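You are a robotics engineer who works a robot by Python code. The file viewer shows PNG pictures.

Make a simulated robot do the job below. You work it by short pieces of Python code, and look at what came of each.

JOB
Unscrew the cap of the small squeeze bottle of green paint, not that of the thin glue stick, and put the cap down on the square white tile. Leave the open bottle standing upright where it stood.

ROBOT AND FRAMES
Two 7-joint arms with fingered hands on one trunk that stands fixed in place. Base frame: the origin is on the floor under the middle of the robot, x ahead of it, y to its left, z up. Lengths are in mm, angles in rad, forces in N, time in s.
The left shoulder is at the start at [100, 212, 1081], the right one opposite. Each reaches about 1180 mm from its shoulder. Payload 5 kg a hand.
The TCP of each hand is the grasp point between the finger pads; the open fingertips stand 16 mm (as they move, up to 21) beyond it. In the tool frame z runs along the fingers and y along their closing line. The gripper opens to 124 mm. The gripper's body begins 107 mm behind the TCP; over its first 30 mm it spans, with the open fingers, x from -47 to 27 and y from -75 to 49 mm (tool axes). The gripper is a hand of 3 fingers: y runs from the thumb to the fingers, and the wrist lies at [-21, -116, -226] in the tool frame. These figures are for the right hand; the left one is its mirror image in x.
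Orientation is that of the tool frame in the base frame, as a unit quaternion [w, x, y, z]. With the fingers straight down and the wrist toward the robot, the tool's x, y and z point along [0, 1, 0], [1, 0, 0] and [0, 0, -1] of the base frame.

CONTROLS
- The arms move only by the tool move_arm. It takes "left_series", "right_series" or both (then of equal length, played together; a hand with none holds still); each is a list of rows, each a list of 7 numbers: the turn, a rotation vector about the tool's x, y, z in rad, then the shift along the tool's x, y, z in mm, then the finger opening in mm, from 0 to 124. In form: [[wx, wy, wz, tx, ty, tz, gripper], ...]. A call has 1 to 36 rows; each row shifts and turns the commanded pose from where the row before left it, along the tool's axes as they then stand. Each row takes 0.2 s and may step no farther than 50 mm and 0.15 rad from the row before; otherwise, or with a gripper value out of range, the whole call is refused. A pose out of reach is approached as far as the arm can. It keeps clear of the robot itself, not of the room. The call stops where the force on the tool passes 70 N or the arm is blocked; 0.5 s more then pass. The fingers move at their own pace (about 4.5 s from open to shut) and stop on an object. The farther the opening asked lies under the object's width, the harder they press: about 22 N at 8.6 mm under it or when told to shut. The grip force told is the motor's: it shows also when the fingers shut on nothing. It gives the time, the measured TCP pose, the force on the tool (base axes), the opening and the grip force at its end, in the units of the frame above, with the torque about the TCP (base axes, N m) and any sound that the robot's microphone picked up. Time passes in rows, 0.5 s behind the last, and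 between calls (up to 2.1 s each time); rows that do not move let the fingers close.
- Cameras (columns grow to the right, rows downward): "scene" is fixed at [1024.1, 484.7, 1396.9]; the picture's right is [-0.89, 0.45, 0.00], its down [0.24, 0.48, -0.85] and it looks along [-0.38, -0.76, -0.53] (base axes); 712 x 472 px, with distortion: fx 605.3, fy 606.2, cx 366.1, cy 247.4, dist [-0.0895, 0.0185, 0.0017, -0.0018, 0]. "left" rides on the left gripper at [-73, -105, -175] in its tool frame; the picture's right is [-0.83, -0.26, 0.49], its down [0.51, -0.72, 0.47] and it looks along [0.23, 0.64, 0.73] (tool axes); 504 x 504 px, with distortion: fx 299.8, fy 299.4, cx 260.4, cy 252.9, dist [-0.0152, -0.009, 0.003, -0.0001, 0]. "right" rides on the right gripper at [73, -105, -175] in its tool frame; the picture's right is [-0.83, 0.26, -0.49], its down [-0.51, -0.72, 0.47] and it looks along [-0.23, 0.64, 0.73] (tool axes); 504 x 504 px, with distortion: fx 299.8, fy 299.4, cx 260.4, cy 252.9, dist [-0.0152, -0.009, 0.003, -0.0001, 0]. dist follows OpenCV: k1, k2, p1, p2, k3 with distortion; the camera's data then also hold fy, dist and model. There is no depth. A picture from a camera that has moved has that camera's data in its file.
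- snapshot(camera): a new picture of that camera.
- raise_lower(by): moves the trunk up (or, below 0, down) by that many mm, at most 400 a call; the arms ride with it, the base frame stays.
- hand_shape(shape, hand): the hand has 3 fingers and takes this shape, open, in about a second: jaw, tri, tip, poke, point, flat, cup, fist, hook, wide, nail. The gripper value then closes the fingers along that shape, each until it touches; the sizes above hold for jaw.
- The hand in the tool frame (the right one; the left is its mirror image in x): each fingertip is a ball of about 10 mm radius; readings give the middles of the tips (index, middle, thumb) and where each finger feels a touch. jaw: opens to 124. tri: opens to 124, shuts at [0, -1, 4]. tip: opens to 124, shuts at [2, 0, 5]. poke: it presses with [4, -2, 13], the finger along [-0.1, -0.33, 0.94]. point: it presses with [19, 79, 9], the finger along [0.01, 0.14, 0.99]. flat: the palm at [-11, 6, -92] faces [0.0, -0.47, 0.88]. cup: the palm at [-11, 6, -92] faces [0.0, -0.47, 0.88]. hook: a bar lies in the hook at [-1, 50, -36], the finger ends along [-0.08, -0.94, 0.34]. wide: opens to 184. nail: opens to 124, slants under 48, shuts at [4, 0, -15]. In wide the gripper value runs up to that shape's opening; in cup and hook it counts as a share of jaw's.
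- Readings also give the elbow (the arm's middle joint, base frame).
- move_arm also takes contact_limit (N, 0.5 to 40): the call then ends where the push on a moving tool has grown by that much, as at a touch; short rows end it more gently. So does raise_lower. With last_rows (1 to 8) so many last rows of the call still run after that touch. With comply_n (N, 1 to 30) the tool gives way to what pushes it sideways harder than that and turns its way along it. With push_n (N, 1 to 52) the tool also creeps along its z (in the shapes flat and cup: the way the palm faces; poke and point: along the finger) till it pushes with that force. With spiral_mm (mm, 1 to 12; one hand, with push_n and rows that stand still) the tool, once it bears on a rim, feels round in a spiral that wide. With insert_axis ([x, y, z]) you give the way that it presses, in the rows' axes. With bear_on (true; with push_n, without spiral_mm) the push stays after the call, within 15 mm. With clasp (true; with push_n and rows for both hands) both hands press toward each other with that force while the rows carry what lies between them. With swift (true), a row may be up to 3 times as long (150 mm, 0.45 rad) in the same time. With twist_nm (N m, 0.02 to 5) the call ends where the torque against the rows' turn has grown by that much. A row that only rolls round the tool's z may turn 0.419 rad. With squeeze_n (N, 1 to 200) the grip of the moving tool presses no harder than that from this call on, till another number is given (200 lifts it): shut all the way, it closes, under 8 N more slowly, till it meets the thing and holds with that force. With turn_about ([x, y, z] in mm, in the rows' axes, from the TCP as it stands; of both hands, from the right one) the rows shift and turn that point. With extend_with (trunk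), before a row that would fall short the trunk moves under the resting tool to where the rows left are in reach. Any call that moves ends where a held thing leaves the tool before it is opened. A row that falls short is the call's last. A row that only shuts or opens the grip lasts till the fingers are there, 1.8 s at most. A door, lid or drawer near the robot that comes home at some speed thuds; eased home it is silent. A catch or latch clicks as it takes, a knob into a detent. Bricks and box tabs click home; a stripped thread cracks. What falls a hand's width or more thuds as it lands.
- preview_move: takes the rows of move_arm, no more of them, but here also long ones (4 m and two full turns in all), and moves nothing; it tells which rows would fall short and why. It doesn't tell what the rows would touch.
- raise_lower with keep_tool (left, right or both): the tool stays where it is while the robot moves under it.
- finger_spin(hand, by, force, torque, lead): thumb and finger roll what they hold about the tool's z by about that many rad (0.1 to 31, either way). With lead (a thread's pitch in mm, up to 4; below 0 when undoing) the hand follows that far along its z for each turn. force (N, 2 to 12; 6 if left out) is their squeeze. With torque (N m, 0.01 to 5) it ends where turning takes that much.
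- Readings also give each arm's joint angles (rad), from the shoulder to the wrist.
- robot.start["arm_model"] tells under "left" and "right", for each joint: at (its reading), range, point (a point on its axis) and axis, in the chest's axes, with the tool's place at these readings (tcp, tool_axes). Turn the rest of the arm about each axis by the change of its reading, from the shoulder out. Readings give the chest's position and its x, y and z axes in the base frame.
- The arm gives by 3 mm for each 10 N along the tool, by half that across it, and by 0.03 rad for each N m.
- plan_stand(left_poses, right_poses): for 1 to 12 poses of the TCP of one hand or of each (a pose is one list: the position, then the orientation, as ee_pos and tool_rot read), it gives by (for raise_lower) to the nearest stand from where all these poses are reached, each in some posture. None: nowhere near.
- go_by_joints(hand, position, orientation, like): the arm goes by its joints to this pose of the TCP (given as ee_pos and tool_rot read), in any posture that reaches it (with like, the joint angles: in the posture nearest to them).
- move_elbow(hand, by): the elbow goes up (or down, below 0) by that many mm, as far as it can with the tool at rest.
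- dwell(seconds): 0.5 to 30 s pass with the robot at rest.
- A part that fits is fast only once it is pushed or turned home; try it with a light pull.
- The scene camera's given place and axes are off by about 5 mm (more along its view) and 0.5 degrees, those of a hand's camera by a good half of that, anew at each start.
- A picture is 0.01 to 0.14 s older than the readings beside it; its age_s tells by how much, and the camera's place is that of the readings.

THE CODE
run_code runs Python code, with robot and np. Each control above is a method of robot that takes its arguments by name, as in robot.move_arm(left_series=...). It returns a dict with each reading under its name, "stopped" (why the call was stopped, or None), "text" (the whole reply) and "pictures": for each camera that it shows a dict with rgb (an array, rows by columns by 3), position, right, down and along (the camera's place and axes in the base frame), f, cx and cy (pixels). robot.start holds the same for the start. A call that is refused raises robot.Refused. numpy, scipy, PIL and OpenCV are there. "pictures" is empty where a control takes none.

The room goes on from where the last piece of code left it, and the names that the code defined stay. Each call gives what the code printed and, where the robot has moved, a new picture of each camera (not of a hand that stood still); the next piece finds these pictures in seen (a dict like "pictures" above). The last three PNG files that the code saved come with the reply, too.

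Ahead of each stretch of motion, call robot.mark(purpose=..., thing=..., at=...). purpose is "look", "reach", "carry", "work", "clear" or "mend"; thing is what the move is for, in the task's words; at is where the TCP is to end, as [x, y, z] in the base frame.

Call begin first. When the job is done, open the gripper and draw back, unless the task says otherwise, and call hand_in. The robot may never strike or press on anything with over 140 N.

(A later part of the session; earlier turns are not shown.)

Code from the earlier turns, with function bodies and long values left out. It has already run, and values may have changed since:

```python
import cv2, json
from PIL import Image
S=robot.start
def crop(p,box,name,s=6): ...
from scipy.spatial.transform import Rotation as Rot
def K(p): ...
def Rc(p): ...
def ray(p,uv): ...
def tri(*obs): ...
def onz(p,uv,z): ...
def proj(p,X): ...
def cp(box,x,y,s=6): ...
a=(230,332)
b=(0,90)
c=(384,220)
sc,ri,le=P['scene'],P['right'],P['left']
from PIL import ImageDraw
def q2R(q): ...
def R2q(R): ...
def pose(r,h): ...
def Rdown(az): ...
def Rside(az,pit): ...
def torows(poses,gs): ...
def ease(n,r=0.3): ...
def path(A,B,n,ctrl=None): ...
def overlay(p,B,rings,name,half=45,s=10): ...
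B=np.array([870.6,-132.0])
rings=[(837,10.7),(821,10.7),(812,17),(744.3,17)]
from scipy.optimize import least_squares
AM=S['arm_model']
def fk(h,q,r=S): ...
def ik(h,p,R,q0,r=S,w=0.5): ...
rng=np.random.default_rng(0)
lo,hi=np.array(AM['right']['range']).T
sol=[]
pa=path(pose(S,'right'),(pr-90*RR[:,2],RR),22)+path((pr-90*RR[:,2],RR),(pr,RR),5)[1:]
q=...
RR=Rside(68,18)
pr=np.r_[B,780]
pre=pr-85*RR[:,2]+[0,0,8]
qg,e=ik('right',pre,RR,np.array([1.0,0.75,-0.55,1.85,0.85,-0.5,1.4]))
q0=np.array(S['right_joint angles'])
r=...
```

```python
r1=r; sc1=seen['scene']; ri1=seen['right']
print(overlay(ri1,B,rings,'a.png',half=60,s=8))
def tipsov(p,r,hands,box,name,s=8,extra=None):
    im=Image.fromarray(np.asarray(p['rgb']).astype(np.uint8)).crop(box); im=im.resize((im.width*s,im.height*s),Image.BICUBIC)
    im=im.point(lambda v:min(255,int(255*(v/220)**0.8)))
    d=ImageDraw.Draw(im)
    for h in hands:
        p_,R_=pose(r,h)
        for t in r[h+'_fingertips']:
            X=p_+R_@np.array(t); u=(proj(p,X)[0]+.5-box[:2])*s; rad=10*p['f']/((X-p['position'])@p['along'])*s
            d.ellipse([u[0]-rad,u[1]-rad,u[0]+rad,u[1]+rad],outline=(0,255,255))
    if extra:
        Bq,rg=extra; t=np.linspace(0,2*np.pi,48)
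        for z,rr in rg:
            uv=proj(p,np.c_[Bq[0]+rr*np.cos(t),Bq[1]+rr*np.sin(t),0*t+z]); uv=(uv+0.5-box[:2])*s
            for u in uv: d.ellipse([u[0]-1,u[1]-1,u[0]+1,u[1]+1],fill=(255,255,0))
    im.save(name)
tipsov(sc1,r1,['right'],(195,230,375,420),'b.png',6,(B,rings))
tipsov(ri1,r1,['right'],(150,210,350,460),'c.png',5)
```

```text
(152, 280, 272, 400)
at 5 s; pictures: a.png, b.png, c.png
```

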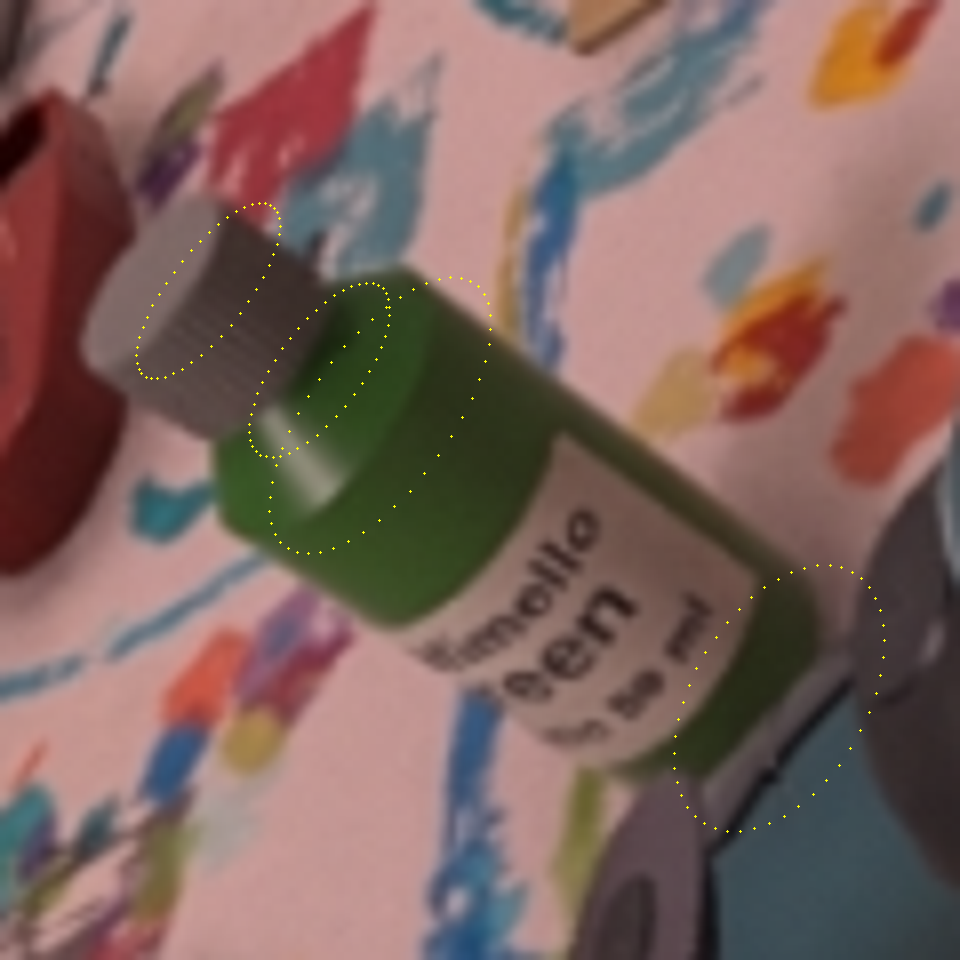

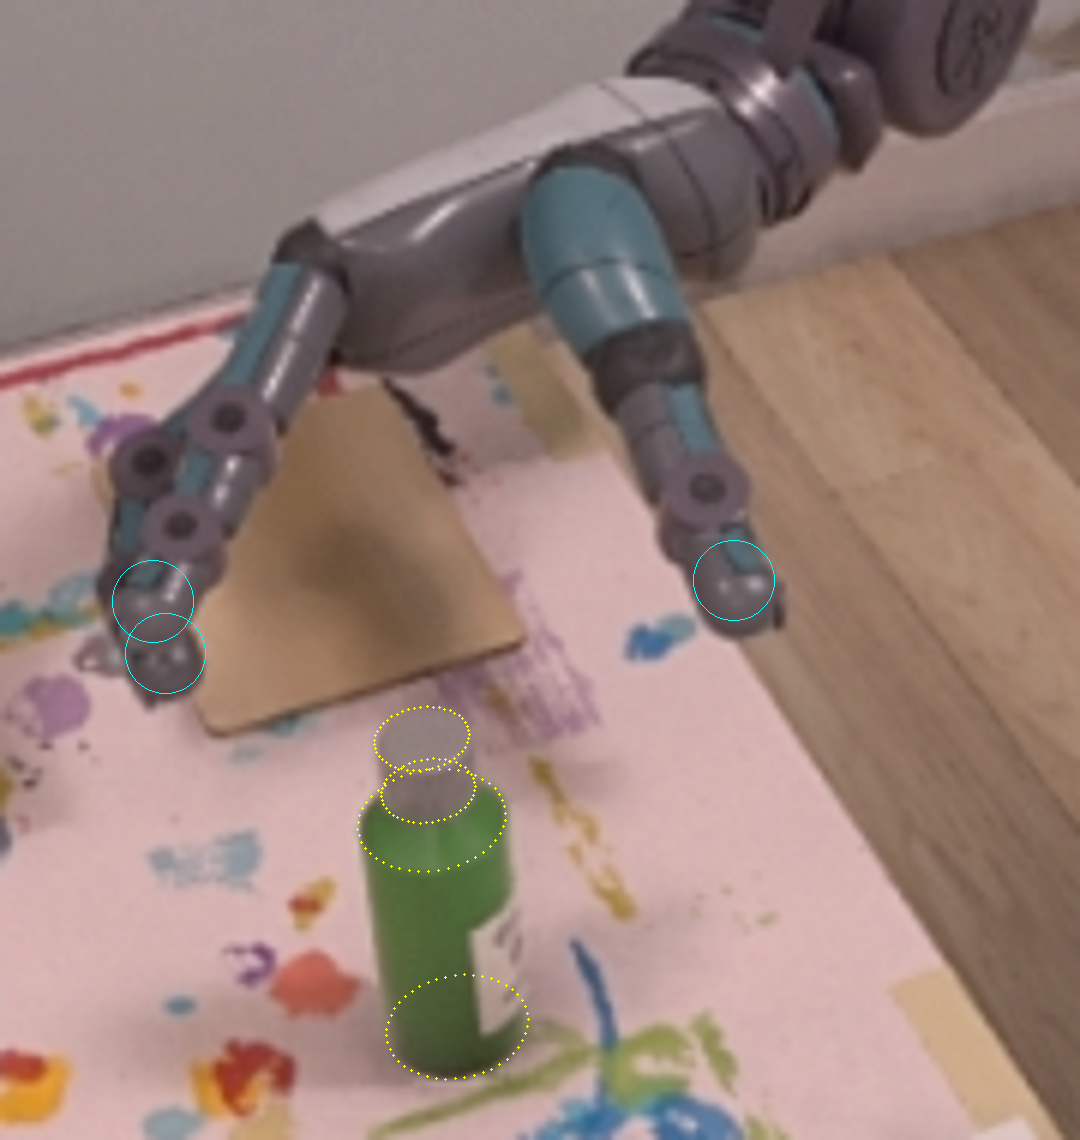

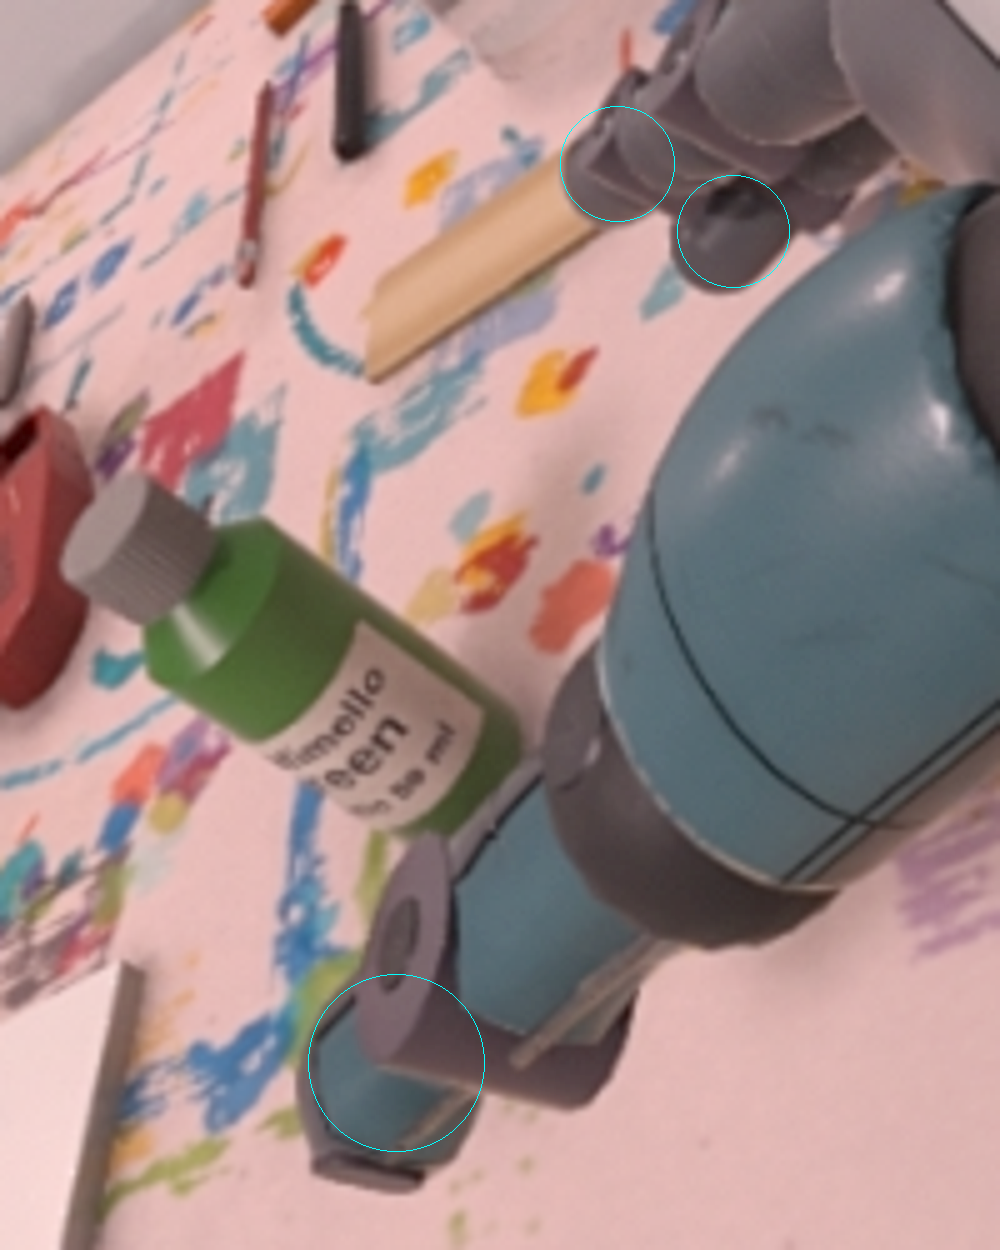

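```python
X0,X1,Y0,Y1=740,1300,-460,300
def rect(p,z):
    xs,ys=np.meshgrid(np.arange(X0,X1),np.arange(Y0,Y1),indexing='ij')
    X=np.c_[xs.ravel(),ys.ravel(),np.full(xs.size,z)].astype(float)
    c=(X-p['position'])@Rc(p); ok=(c[:,2]>10)&(np.hypot(c[:,0],c[:,1])<1.3*c[:,2])
    uv=proj(p,X); uv[~ok]=-10
    m=uv.reshape(*xs.shape,2).astype(np.float32)
    return cv2.remap(np.asarray(p['rgb']).astype(np.uint8),m,None,cv2.INTER_CUBIC)
views=[('scene',sc),('right',ri),('left',le),('right',ri1)]
rs=[rect(p,745) for _,p in views]
Image.fromarray(np.vstack([np.hstack(rs[:2]),np.hstack(rs[2:])])).save('a.png')
```

```text
at 5 s; pictures: a.png
```

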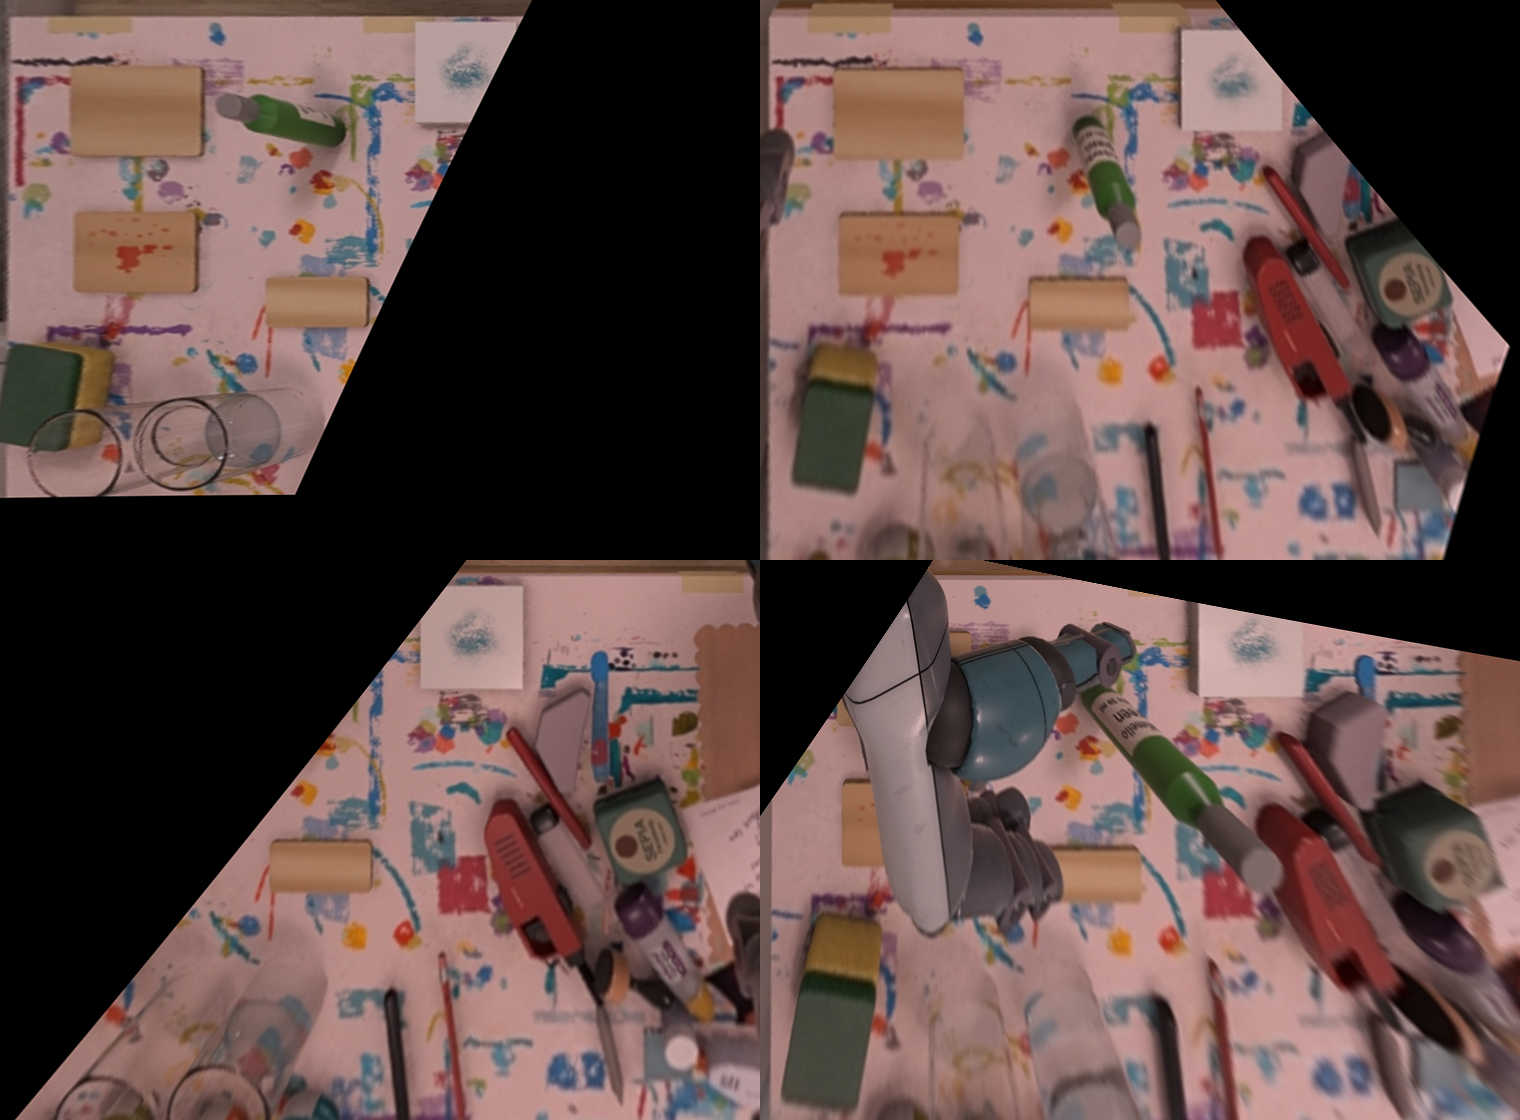

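```python
feats=[(221,38),(301,160),(325,183),(305,232),(383,103),(425,178),(445,174),(492,168),(456,229),(351,371),(399,368),(232,383),(170,195),(250,168),(38,200),(378,245),(428,270),(457,320),(445,355),(556,502),(575,502),(490,478),(170,330),(65,332),(280,82),(380,150),(262,335),(470,145),(540,115),(318,210),(210,362)]
def match(ref,img,f,h=14,w=22):
    x,y=f
    if min(x,y)<h+w+1: w=min(x,y)-h-1
    T=cv2.GaussianBlur(ref,(0,0),1)[y-h:y+h+1,x-h:x+h+1]; I=cv2.GaussianBlur(img,(0,0),1)[y-h-w:y+h+w+1,x-h-w:x+h+w+1]
    m=cv2.matchTemplate(I,T,cv2.TM_CCOEFF_NORMED); _,v,_,(i,j)=cv2.minMaxLoc(m)
    if v<0.86 or i in(0,m.shape[1]-1) or j in(0,m.shape[0]-1): return None
    dx=.5*(m[j,i-1]-m[j,i+1])/(m[j,i-1]-2*m[j,i]+m[j,i+1]); dy=.5*(m[j-1,i]-m[j+1,i])/(m[j-1,i]-2*m[j,i]+m[j+1,i])
    return x+i-w+dx,y+j-w+dy
cams=['scene','right','left']
def corr(p,e):
    R=Rc(p); R2=R@Rot.from_rotvec(e[3:]).as_matrix(); q=dict(p)
    q['position']=np.array(p['position'])+R@e[:3]; q['right'],q['down'],q['along']=R2.T; return q
def BA(views,capobs):
    rs=[rect(p,745) for _,p in views]; obs=[]
    for k,f in enumerate(feats):
        for vi,(n,p) in enumerate(views):
            m=f if vi==1 else match(rs[1],rs[vi],f)
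            if m is not None: obs.append((k,vi,proj(p,[X0+m[1],Y0+m[0],745])[0]))
    print([sum(o[1]==v for o in obs) for v in range(len(views))])
    sig=np.r_[3,3,5,[.006]*3,[1.8]*3,[.0035]*3,[1.8]*3,[.0035]*3]
    nv=len(views)
    def f(x):
        E=x[:18].reshape(3,6); z=x[18]; cap=x[19:22]; V=x[22:22+6*nv].reshape(nv,6); pts=x[22+6*nv:].reshape(-1,2); res=[x[:18]/sig,(V/np.r_[[.3]*3,[.001]*3]).ravel()]
        for vi,(n,p) in enumerate(views):
            q=corr(p,E[cams.index(n)]+V[vi]); oo=[o for o in obs if o[1]==vi]
            if oo: res.append(((proj(q,[[*pts[o[0]],z] for o in oo])-[o[2] for o in oo])/0.4).ravel())
            if vi in capobs: res.append((proj(q,cap)[0]-capobs[vi])/0.4)
        return np.concatenate(res)
    x0=np.r_[np.zeros(18),745,870,-132,837,np.zeros(6*nv),np.array([[X0+f_[1],Y0+f_[0]] for f_ in feats]).ravel()]
    s=least_squares(f,x0,loss='soft_l1',x_scale='jac')
    cov=np.linalg.pinv(s.jac.T@s.jac)
    print('rms',np.sqrt(np.mean(s.fun**2)),'table',s.x[18],'cap',s.x[19:22],'sd',np.sqrt(np.diag(cov))[18:22]); print(s.x[:18].reshape(3,6))
    return s.x[:18].reshape(3,6),s.x[18],s.x[19:22]
capobs={0:cp(a,214,128),1:cp(b,824,232),3:cp((152,280),154,284,8)}
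E,zt,cap=BA(views,capobs)
def C(n,p): return corr(p,E[cams.index(n)])
rings=[(cap[2],10.7),(cap[2]-16,10.7),(cap[2]-25,17),(zt,17)]
overlay(C('right',ri1),cap,rings,'a.png',half=60,s=8)
tipsov(C('scene',sc1),r1,['right'],(195,230,375,420),'b.png',6,(cap,rings))
```

```text
[14, 31, 19, 18]
rms 0.4115339263594226 table 751.8418119967321 cap [ 868.084 -129.999  843.831] sd [1.409 2.194 0.98  1.254]
[[-1.542 -1.922  2.429  0.004  0.003 -0.003]
 [ 0.536 -1.532 -6.465 -0.    -0.     0.003]
 [ 2.697 -1.555 -0.414  0.002  0.004 -0.001]]
at 5 s; pictures: a.png, b.png
```

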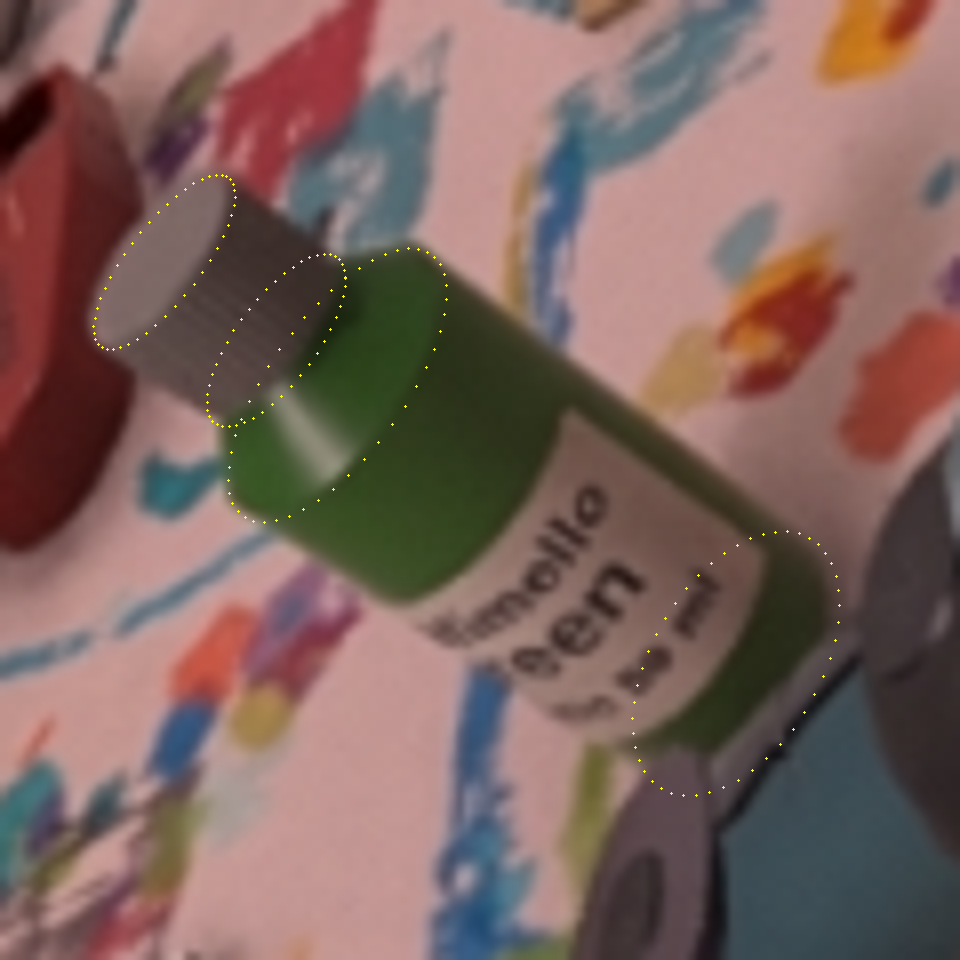

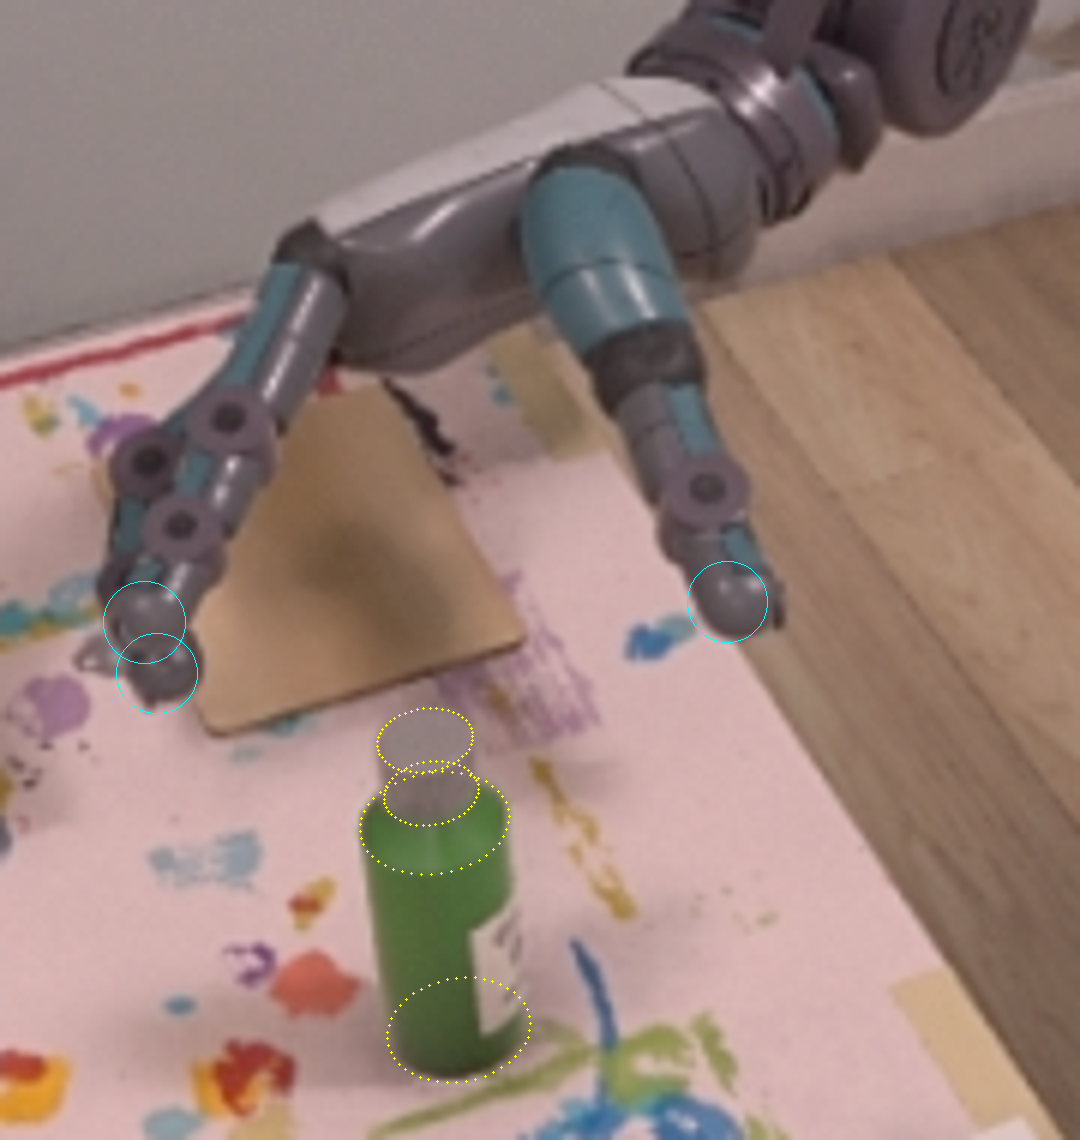

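```python
B=np.array([867.5,-130.0])
RL=Rdown(-38)
pl=np.r_[B,885]; pr=np.r_[B,788]
robot.mark(purpose="reach",thing="small squeeze bottle of green paint and its cap",at=[float(v) for v in pr])
r=robot.hand_shape(shape='tip',hand='left')
print(r['left_fingertips'])
n=16
Lp=path(pose(r,'left'),(pl,RL),n,ctrl=[[855,-95,990]])
Rp=path(pose(r,'right'),(pr,RR),n)
Lr=torows(Lp,[44]*n); Rr=torows(Rp,np.maximum(58,np.linspace(119,45,n)))
pv=robot.preview_move(left_series=Lr,right_series=Rr); print(pv['text'])
if 'short' not in pv['text']:
    r=robot.move_arm(left_series=Lr,right_series=Rr); print(r['text'])
```

```text
[[-0.8, 71.1, 3.8], [13.3, -4.3, -53.4], [-0.6, -72.0, 1.9]]
every row is in reach
left fingertips at the last pose, as now bent (base frame): [[924.0, -173.0, 882.0], [873.0, -116.0, 940.0], [811.0, -85.0, 883.0]]
right fingertips at the last pose, as now bent (base frame): [[935.0, -151.0, 796.0], [933.0, -158.0, 771.0], [801.0, -101.0, 788.0]]
time: 9.5
left_ee_pos: [869.4, -129.1, 885.2]
left_tool_rot: [-0.001, 0.898, 0.441, 0.001]
left_contact_force: [-1.0, -0.6, 1.0]
left_wrist_torque: [0.02, 0.0, 0.04]
left_grip_width: 44.5
left_grasp_force: 0.0
left_shape: tip
left_fingertips: [[-1.6, 32.2, 5.5], [13.2, -4.8, -57.2], [0.1, -33.1, 3.3]]
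left_joint angles: [1.857, 0.223, -0.97, 1.456, 0.908, -1.401, 0.335]
left_elbow: [549.8, 291.7, 935.7]
right_ee_pos: [867.8, -129.9, 788.6]
right_tool_rot: [-0.329, 0.671, 0.45, 0.489]
right_contact_force: [-0.1, -0.1, 0.0]
right_wrist_torque: [0.01, 0.0, -0.01]
right_grip_width: 57.9
right_grasp_force: 0.2
right_shape: jaw
right_fingertips: [[7.9, 38.6, 5.8], [-14.9, 37.3, 5.5], [0.2, -40.2, 2.9]]
right_joint angles: [1.101, 0.7, -0.546, 1.798, 0.703, -0.489, 1.518]
right_elbow: [299.3, -506.4, 757.0]
left joints allow a turn about the tool's z of: [1.745, -2.618]
right joints allow a turn about the tool's z of: [2.443, -6.283]
trunk travel left (down, up): [-269.0, 294.0]
chest position: [84.8, 0.9, 1092.2]
chest axes: [[0.8042, 0.0, -0.5943], [0.0, 1.0, 0.0], [0.5943, 0.0, 0.8042]]
at 9 s; pictures: scene, right, left
```

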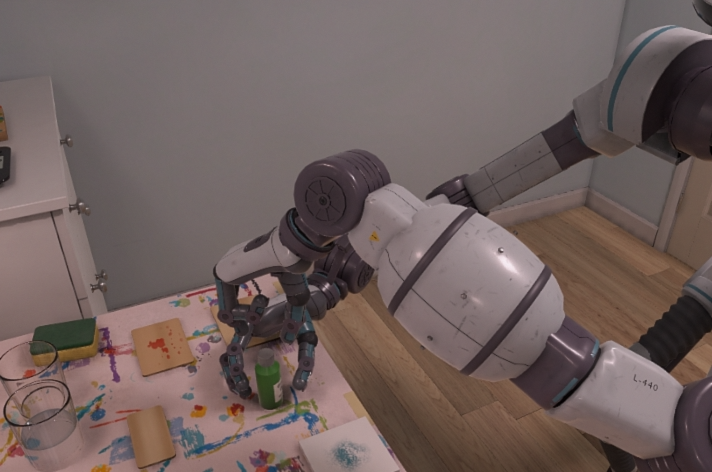

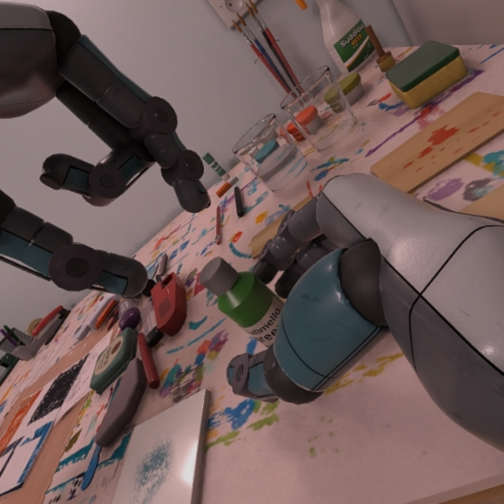

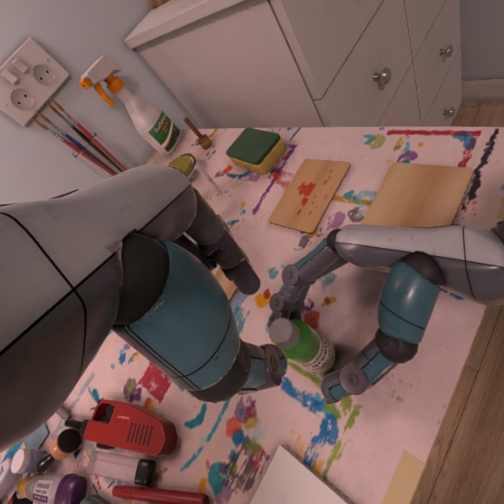

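```python
r2=r; sc2,ri2,le2=seen['scene'],seen['right'],seen['left']
tipsov(C('scene',sc2),r2,['right','left'],(205,290,335,420),'a.png',7,(cap,rings))
tipsov(C('right',ri2),r2,['right','left'],(110,170,310,410),'b.png',5,(cap,rings))
tipsov(C('left',le2),r2,['right','left'],(220,260,370,410),'c.png',7,(cap,rings))
```

```text
at 9 s; pictures: a.png, b.png, c.png
```

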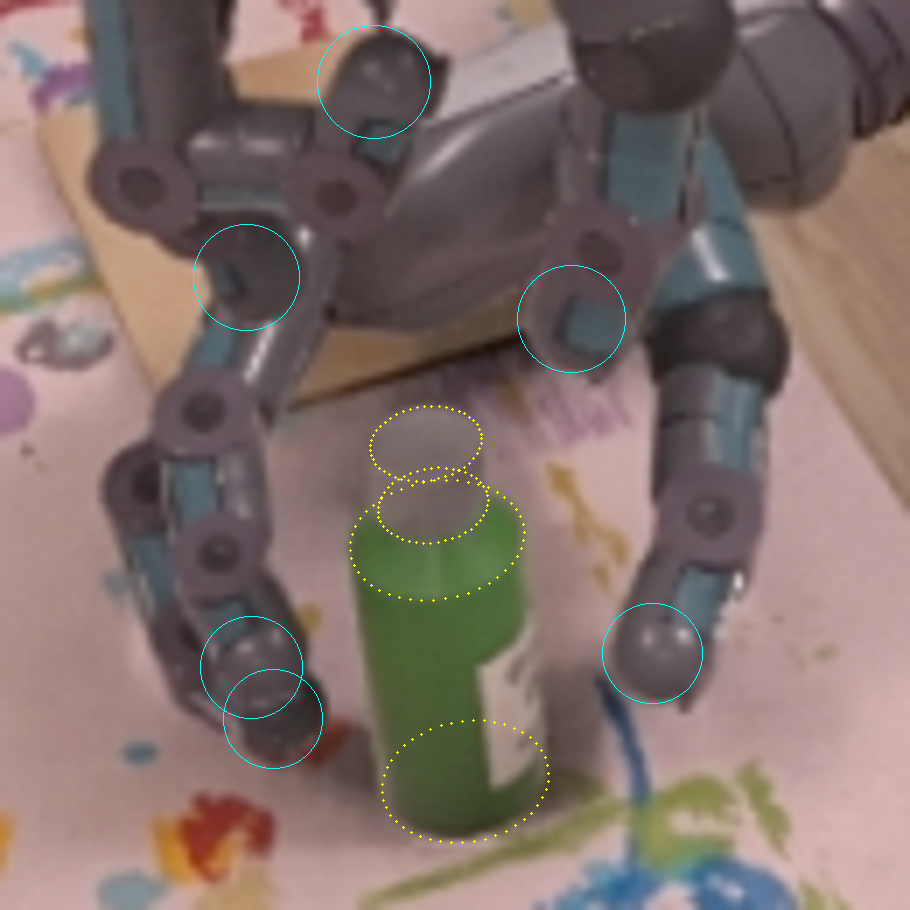

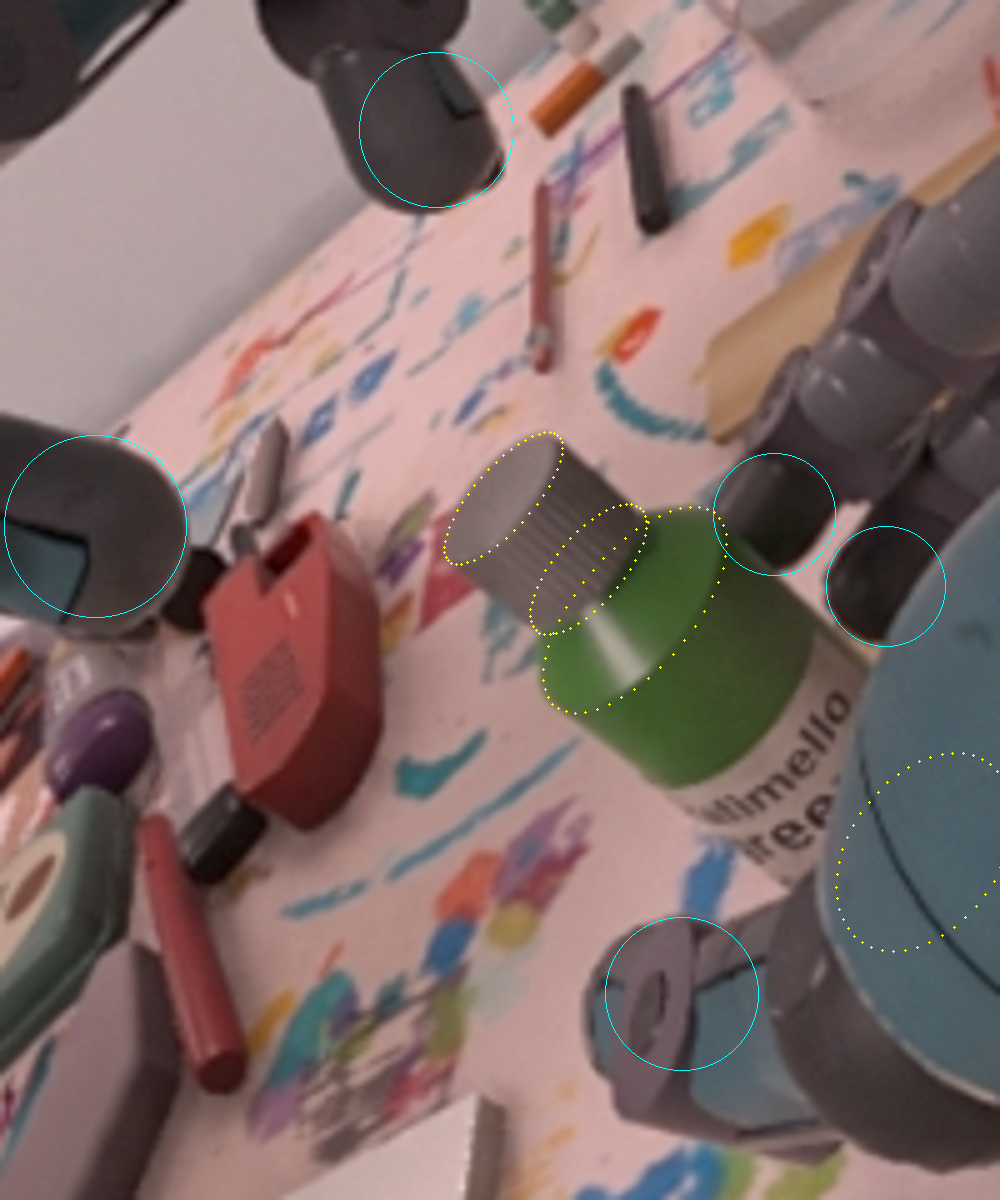

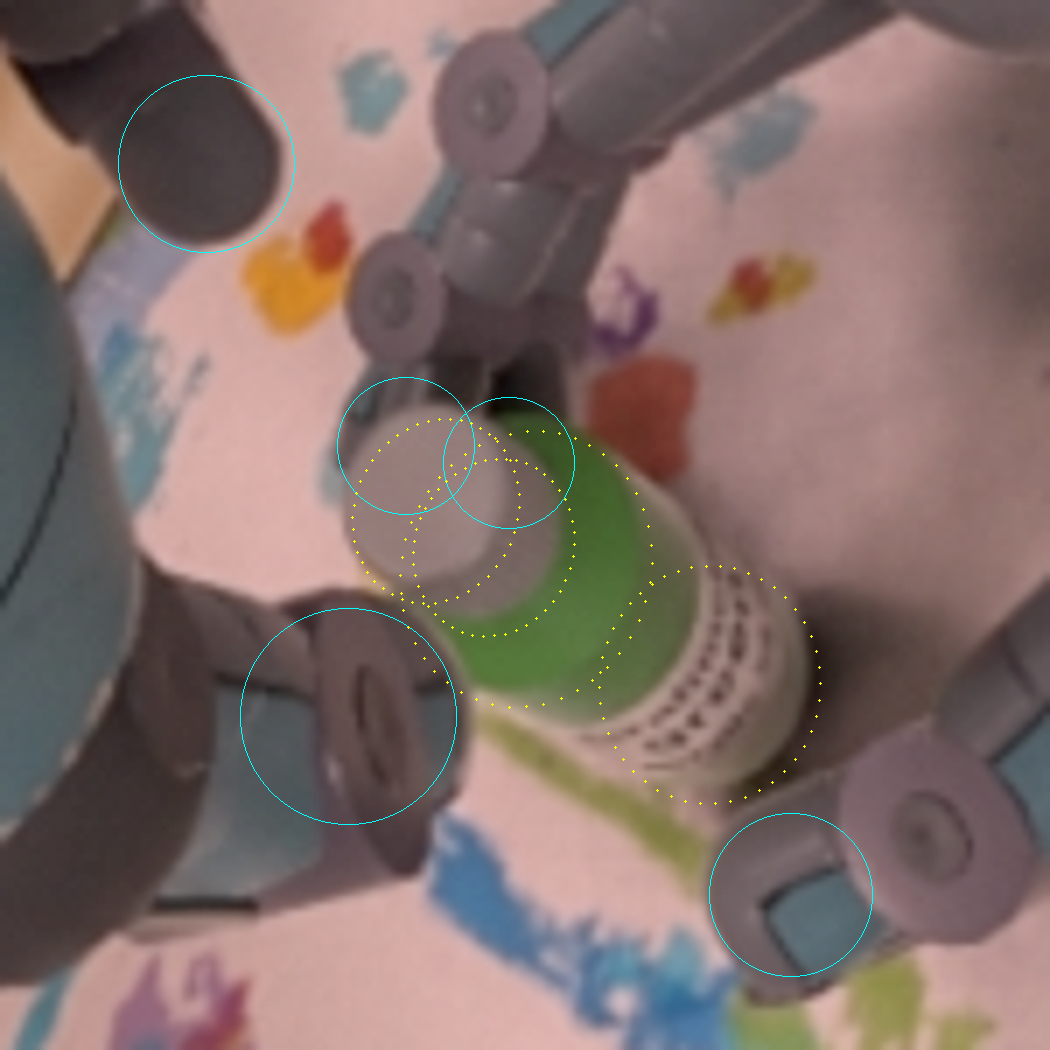

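```python
views=[('scene',sc),('right',ri),('left',le),('right',ri1),('right',ri2),('left',le2)]
capobs.update({4:cp((110,170),505,498,5),5:cp((220,260),424,492,7)})
E,zt,cap=BA(views,capobs)
rings=[(cap[2],10.7),(cap[2]-16,10.7),(cap[2]-25,17),(zt,17)]
tipsov(C('scene',sc2),r2,['right','left'],(205,290,335,420),'a.png',7,(cap,rings))
tipsov(C('right',ri2),r2,['right','left'],(110,170,310,410),'b.png',5,(cap,rings))
tipsov(C('left',le2),r2,['right','left'],(220,260,370,410),'c.png',7,(cap,rings))
for h in ('left','right'):
    p_,R_=pose(r2,h); print(h,R_.T@(np.r_[cap[:2],p_[2]]-p_))
s_,r_,l_=C('scene',sc),C('right',ri),C('left',le)
print('tile c1',tri((s_,cp(a,414,657)),(r_,cp(b,470,291)),(l_,cp(c,499,114))))
print('tile c2',tri((s_,cp(a,810,506)),(r_,cp(b,223,475))))
print('tile c3',tri((l_,cp(c,110,318)),(r_,cp(b,143,90))))
```

```text
[14, 31, 19, 18, 15, 9]
rms 0.6138422463909606 table 751.6536319079054 cap [ 867.99  -130.495  843.642] sd [1.189 1.484 0.725 1.087]
[[-0.13  -2.625  1.927  0.003  0.001 -0.003]
 [ 0.77  -1.839 -7.411 -0.     0.001  0.   ]
 [ 4.062  0.144  0.098  0.003  0.004 -0.003]]
left [-1.966 -0.263 -0.005]
right [-0.146  0.401 -0.456]
tile c1 (array([860.523, -40.444, 757.675]), [0.3, 0.3, 0.3])
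tile c2 (array([762.242, -41.035, 758.023]), [0.2, 0.2])
tile c3 (array([861.274,  57.898, 757.782]), [0.2, 0.2])
at 9 s; pictures: a.png, b.png, c.png
```

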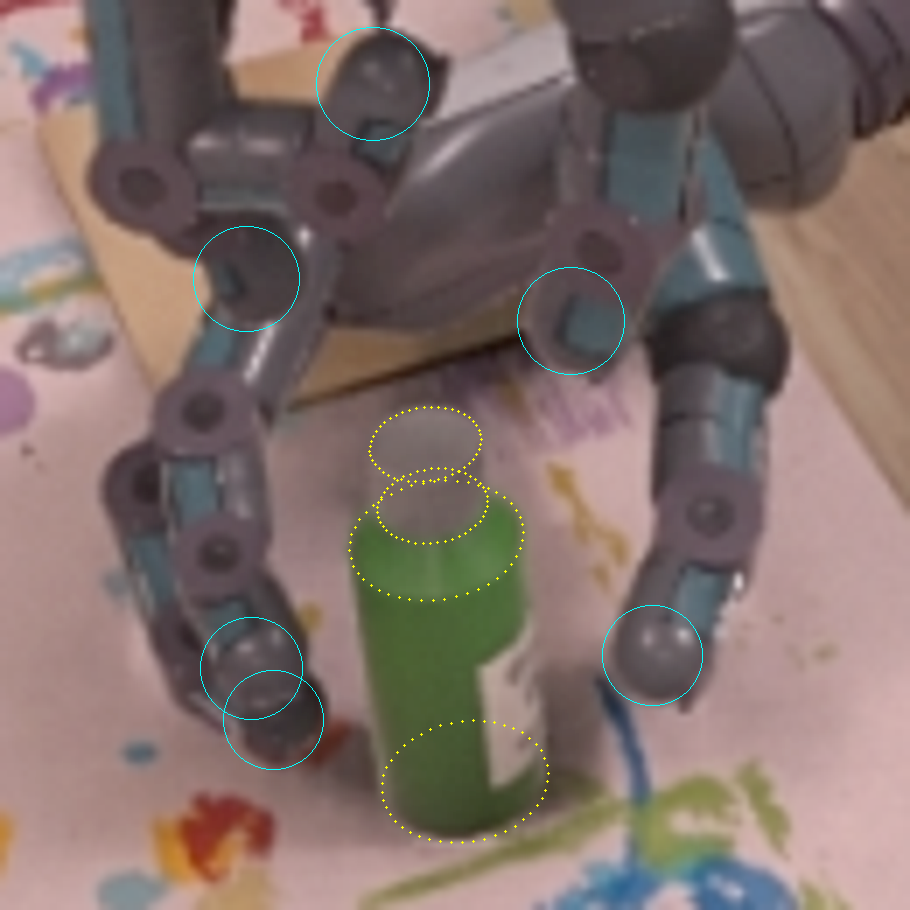

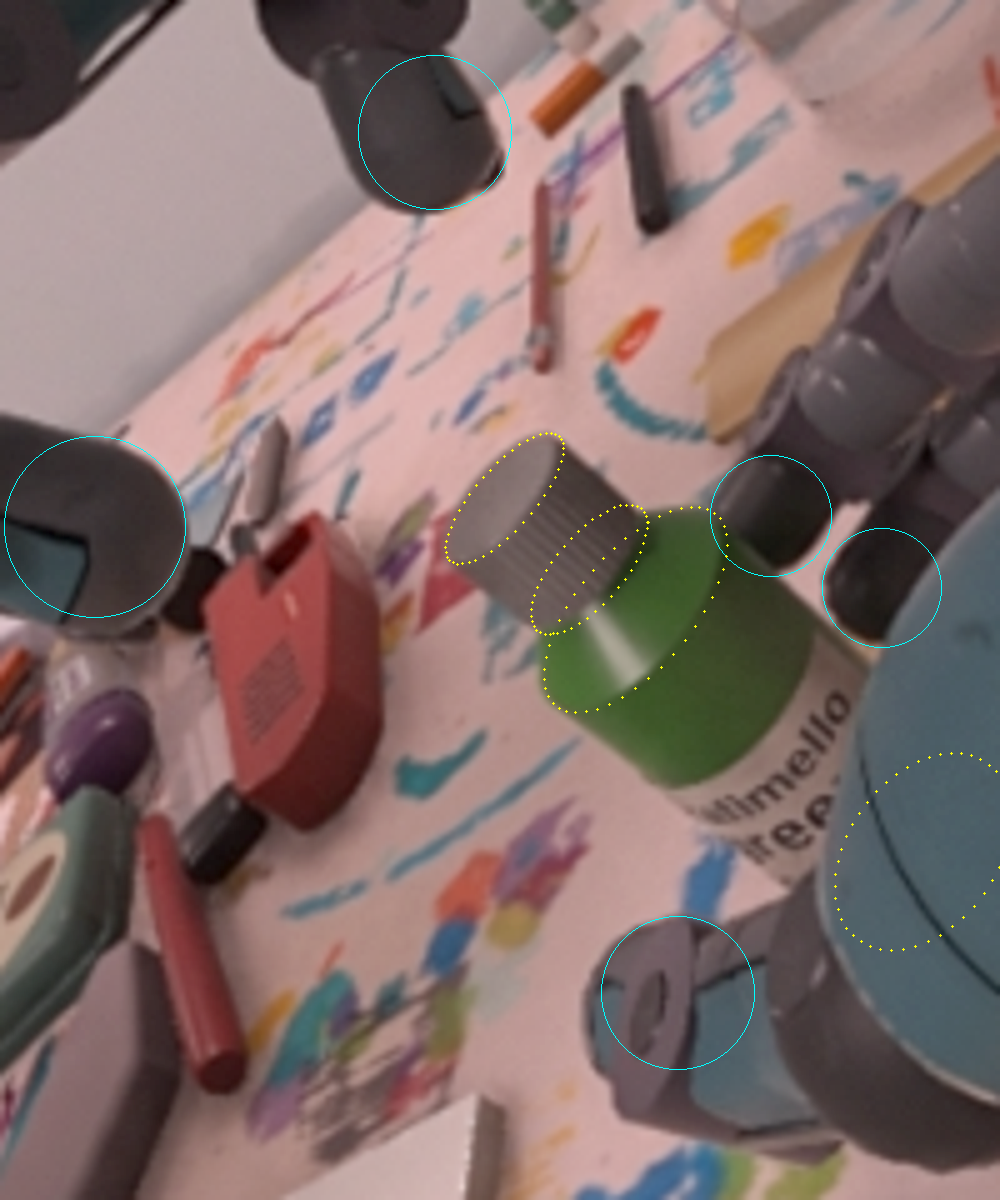

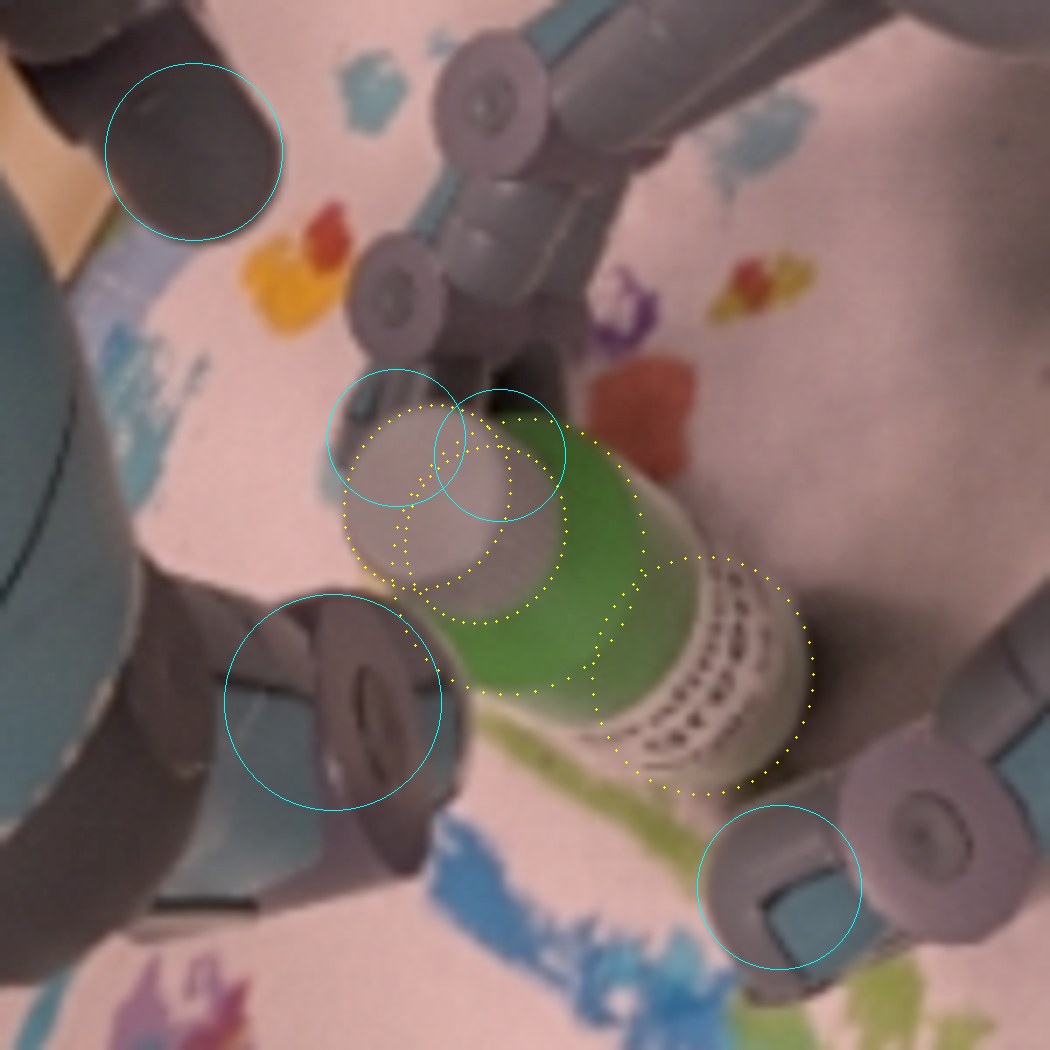

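```python
p_,R_=pose(r,'right')
d=-3.0*np.array([np.cos(np.radians(68)),np.sin(np.radians(68)),0])+1.0*R_[:,1]
robot.mark(purpose="reach",thing="small squeeze bottle of green paint",at=[float(v) for v in p_+d])
t=R_.T@d/2
rows=[[0,0,0,*map(float,t),52],[0,0,0,*map(float,t),46],[0,0,0,0,0,0,0],[0,0,0,0,0,0,0]]
r=robot.move_arm(right_series=rows,squeeze_n=15); print(r['text'])
Pq=r['pictures']
def look(r,Pq):
    if 'scene' in Pq: tipsov(C('scene',Pq['scene']),r,['right','left'],(205,290,335,420),'a.png',7,(cap,rings))
    if 'right' in Pq: tipsov(C('right',Pq['right']),r,['right','left'],(130,190,310,390),'b.png',5,(cap,rings))
    if 'left' in Pq: tipsov(C('left',Pq['left']),r,['right','left'],(210,260,360,410),'c.png',6,(cap,rings))
def snaps(): return {k:robot.snapshot(camera=k)['pictures'][k] for k in cams}
Pq=snaps(); look(r,Pq)
```

```text
time: 11.7
left_ee_pos: [869.0, -129.0, 885.3]
left_tool_rot: [-0.001, 0.898, 0.441, 0.001]
left_contact_force: [0.8, -0.4, 0.9]
left_mean force: [-0.18, -0.2, 0.09]
left_wrist_torque: [0.04, -0.02, -0.02]
left_grip_width: 44.5
left_grasp_force: 0.0
left_shape: tip
left_fingertips: [[-1.6, 32.2, 5.5], [13.2, -4.8, -57.2], [0.1, -33.1, 3.3]]
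left_joint angles: [1.855, 0.225, -0.97, 1.457, 0.908, -1.403, 0.337]
left_elbow: [549.8, 291.7, 935.7]
right_ee_pos: [866.7, -132.7, 787.4]
right_tool_rot: [-0.329, 0.671, 0.45, 0.489]
right_contact_force: [0.2, -0.2, 0.1]
right_mean force: [0.05, 0.07, -0.15]
right_wrist_torque: [-0.01, -0.02, 0.0]
right_grip_width: 28.4
right_grasp_force: 14.9
right_shape: jaw
right_fingertips: [[8.6, 21.4, 4.8], [-17.4, 22.0, 5.4], [0.5, -27.1, 2.2]]
right_touch: [[7.9, 14.9, 2.0], [-15.3, 14.7, 6.1], [-0.3, -18.9, 2.3]]
right_joint angles: [1.1, 0.707, -0.546, 1.798, 0.71, -0.485, 1.517]
right_elbow: [297.7, -508.0, 755.9]
right joints allow a turn about the tool's z of: [2.443, -6.283]
trunk travel left (down, up): [-269.0, 294.0]
chest position: [84.7, 0.9, 1092.2]
chest axes: [[0.8043, 0.0, -0.5943], [0.0, 1.0, 0.0], [0.5943, 0.0, 0.8043]]
at 12 s; pictures: scene, right, a.png, b.png, c.png
```

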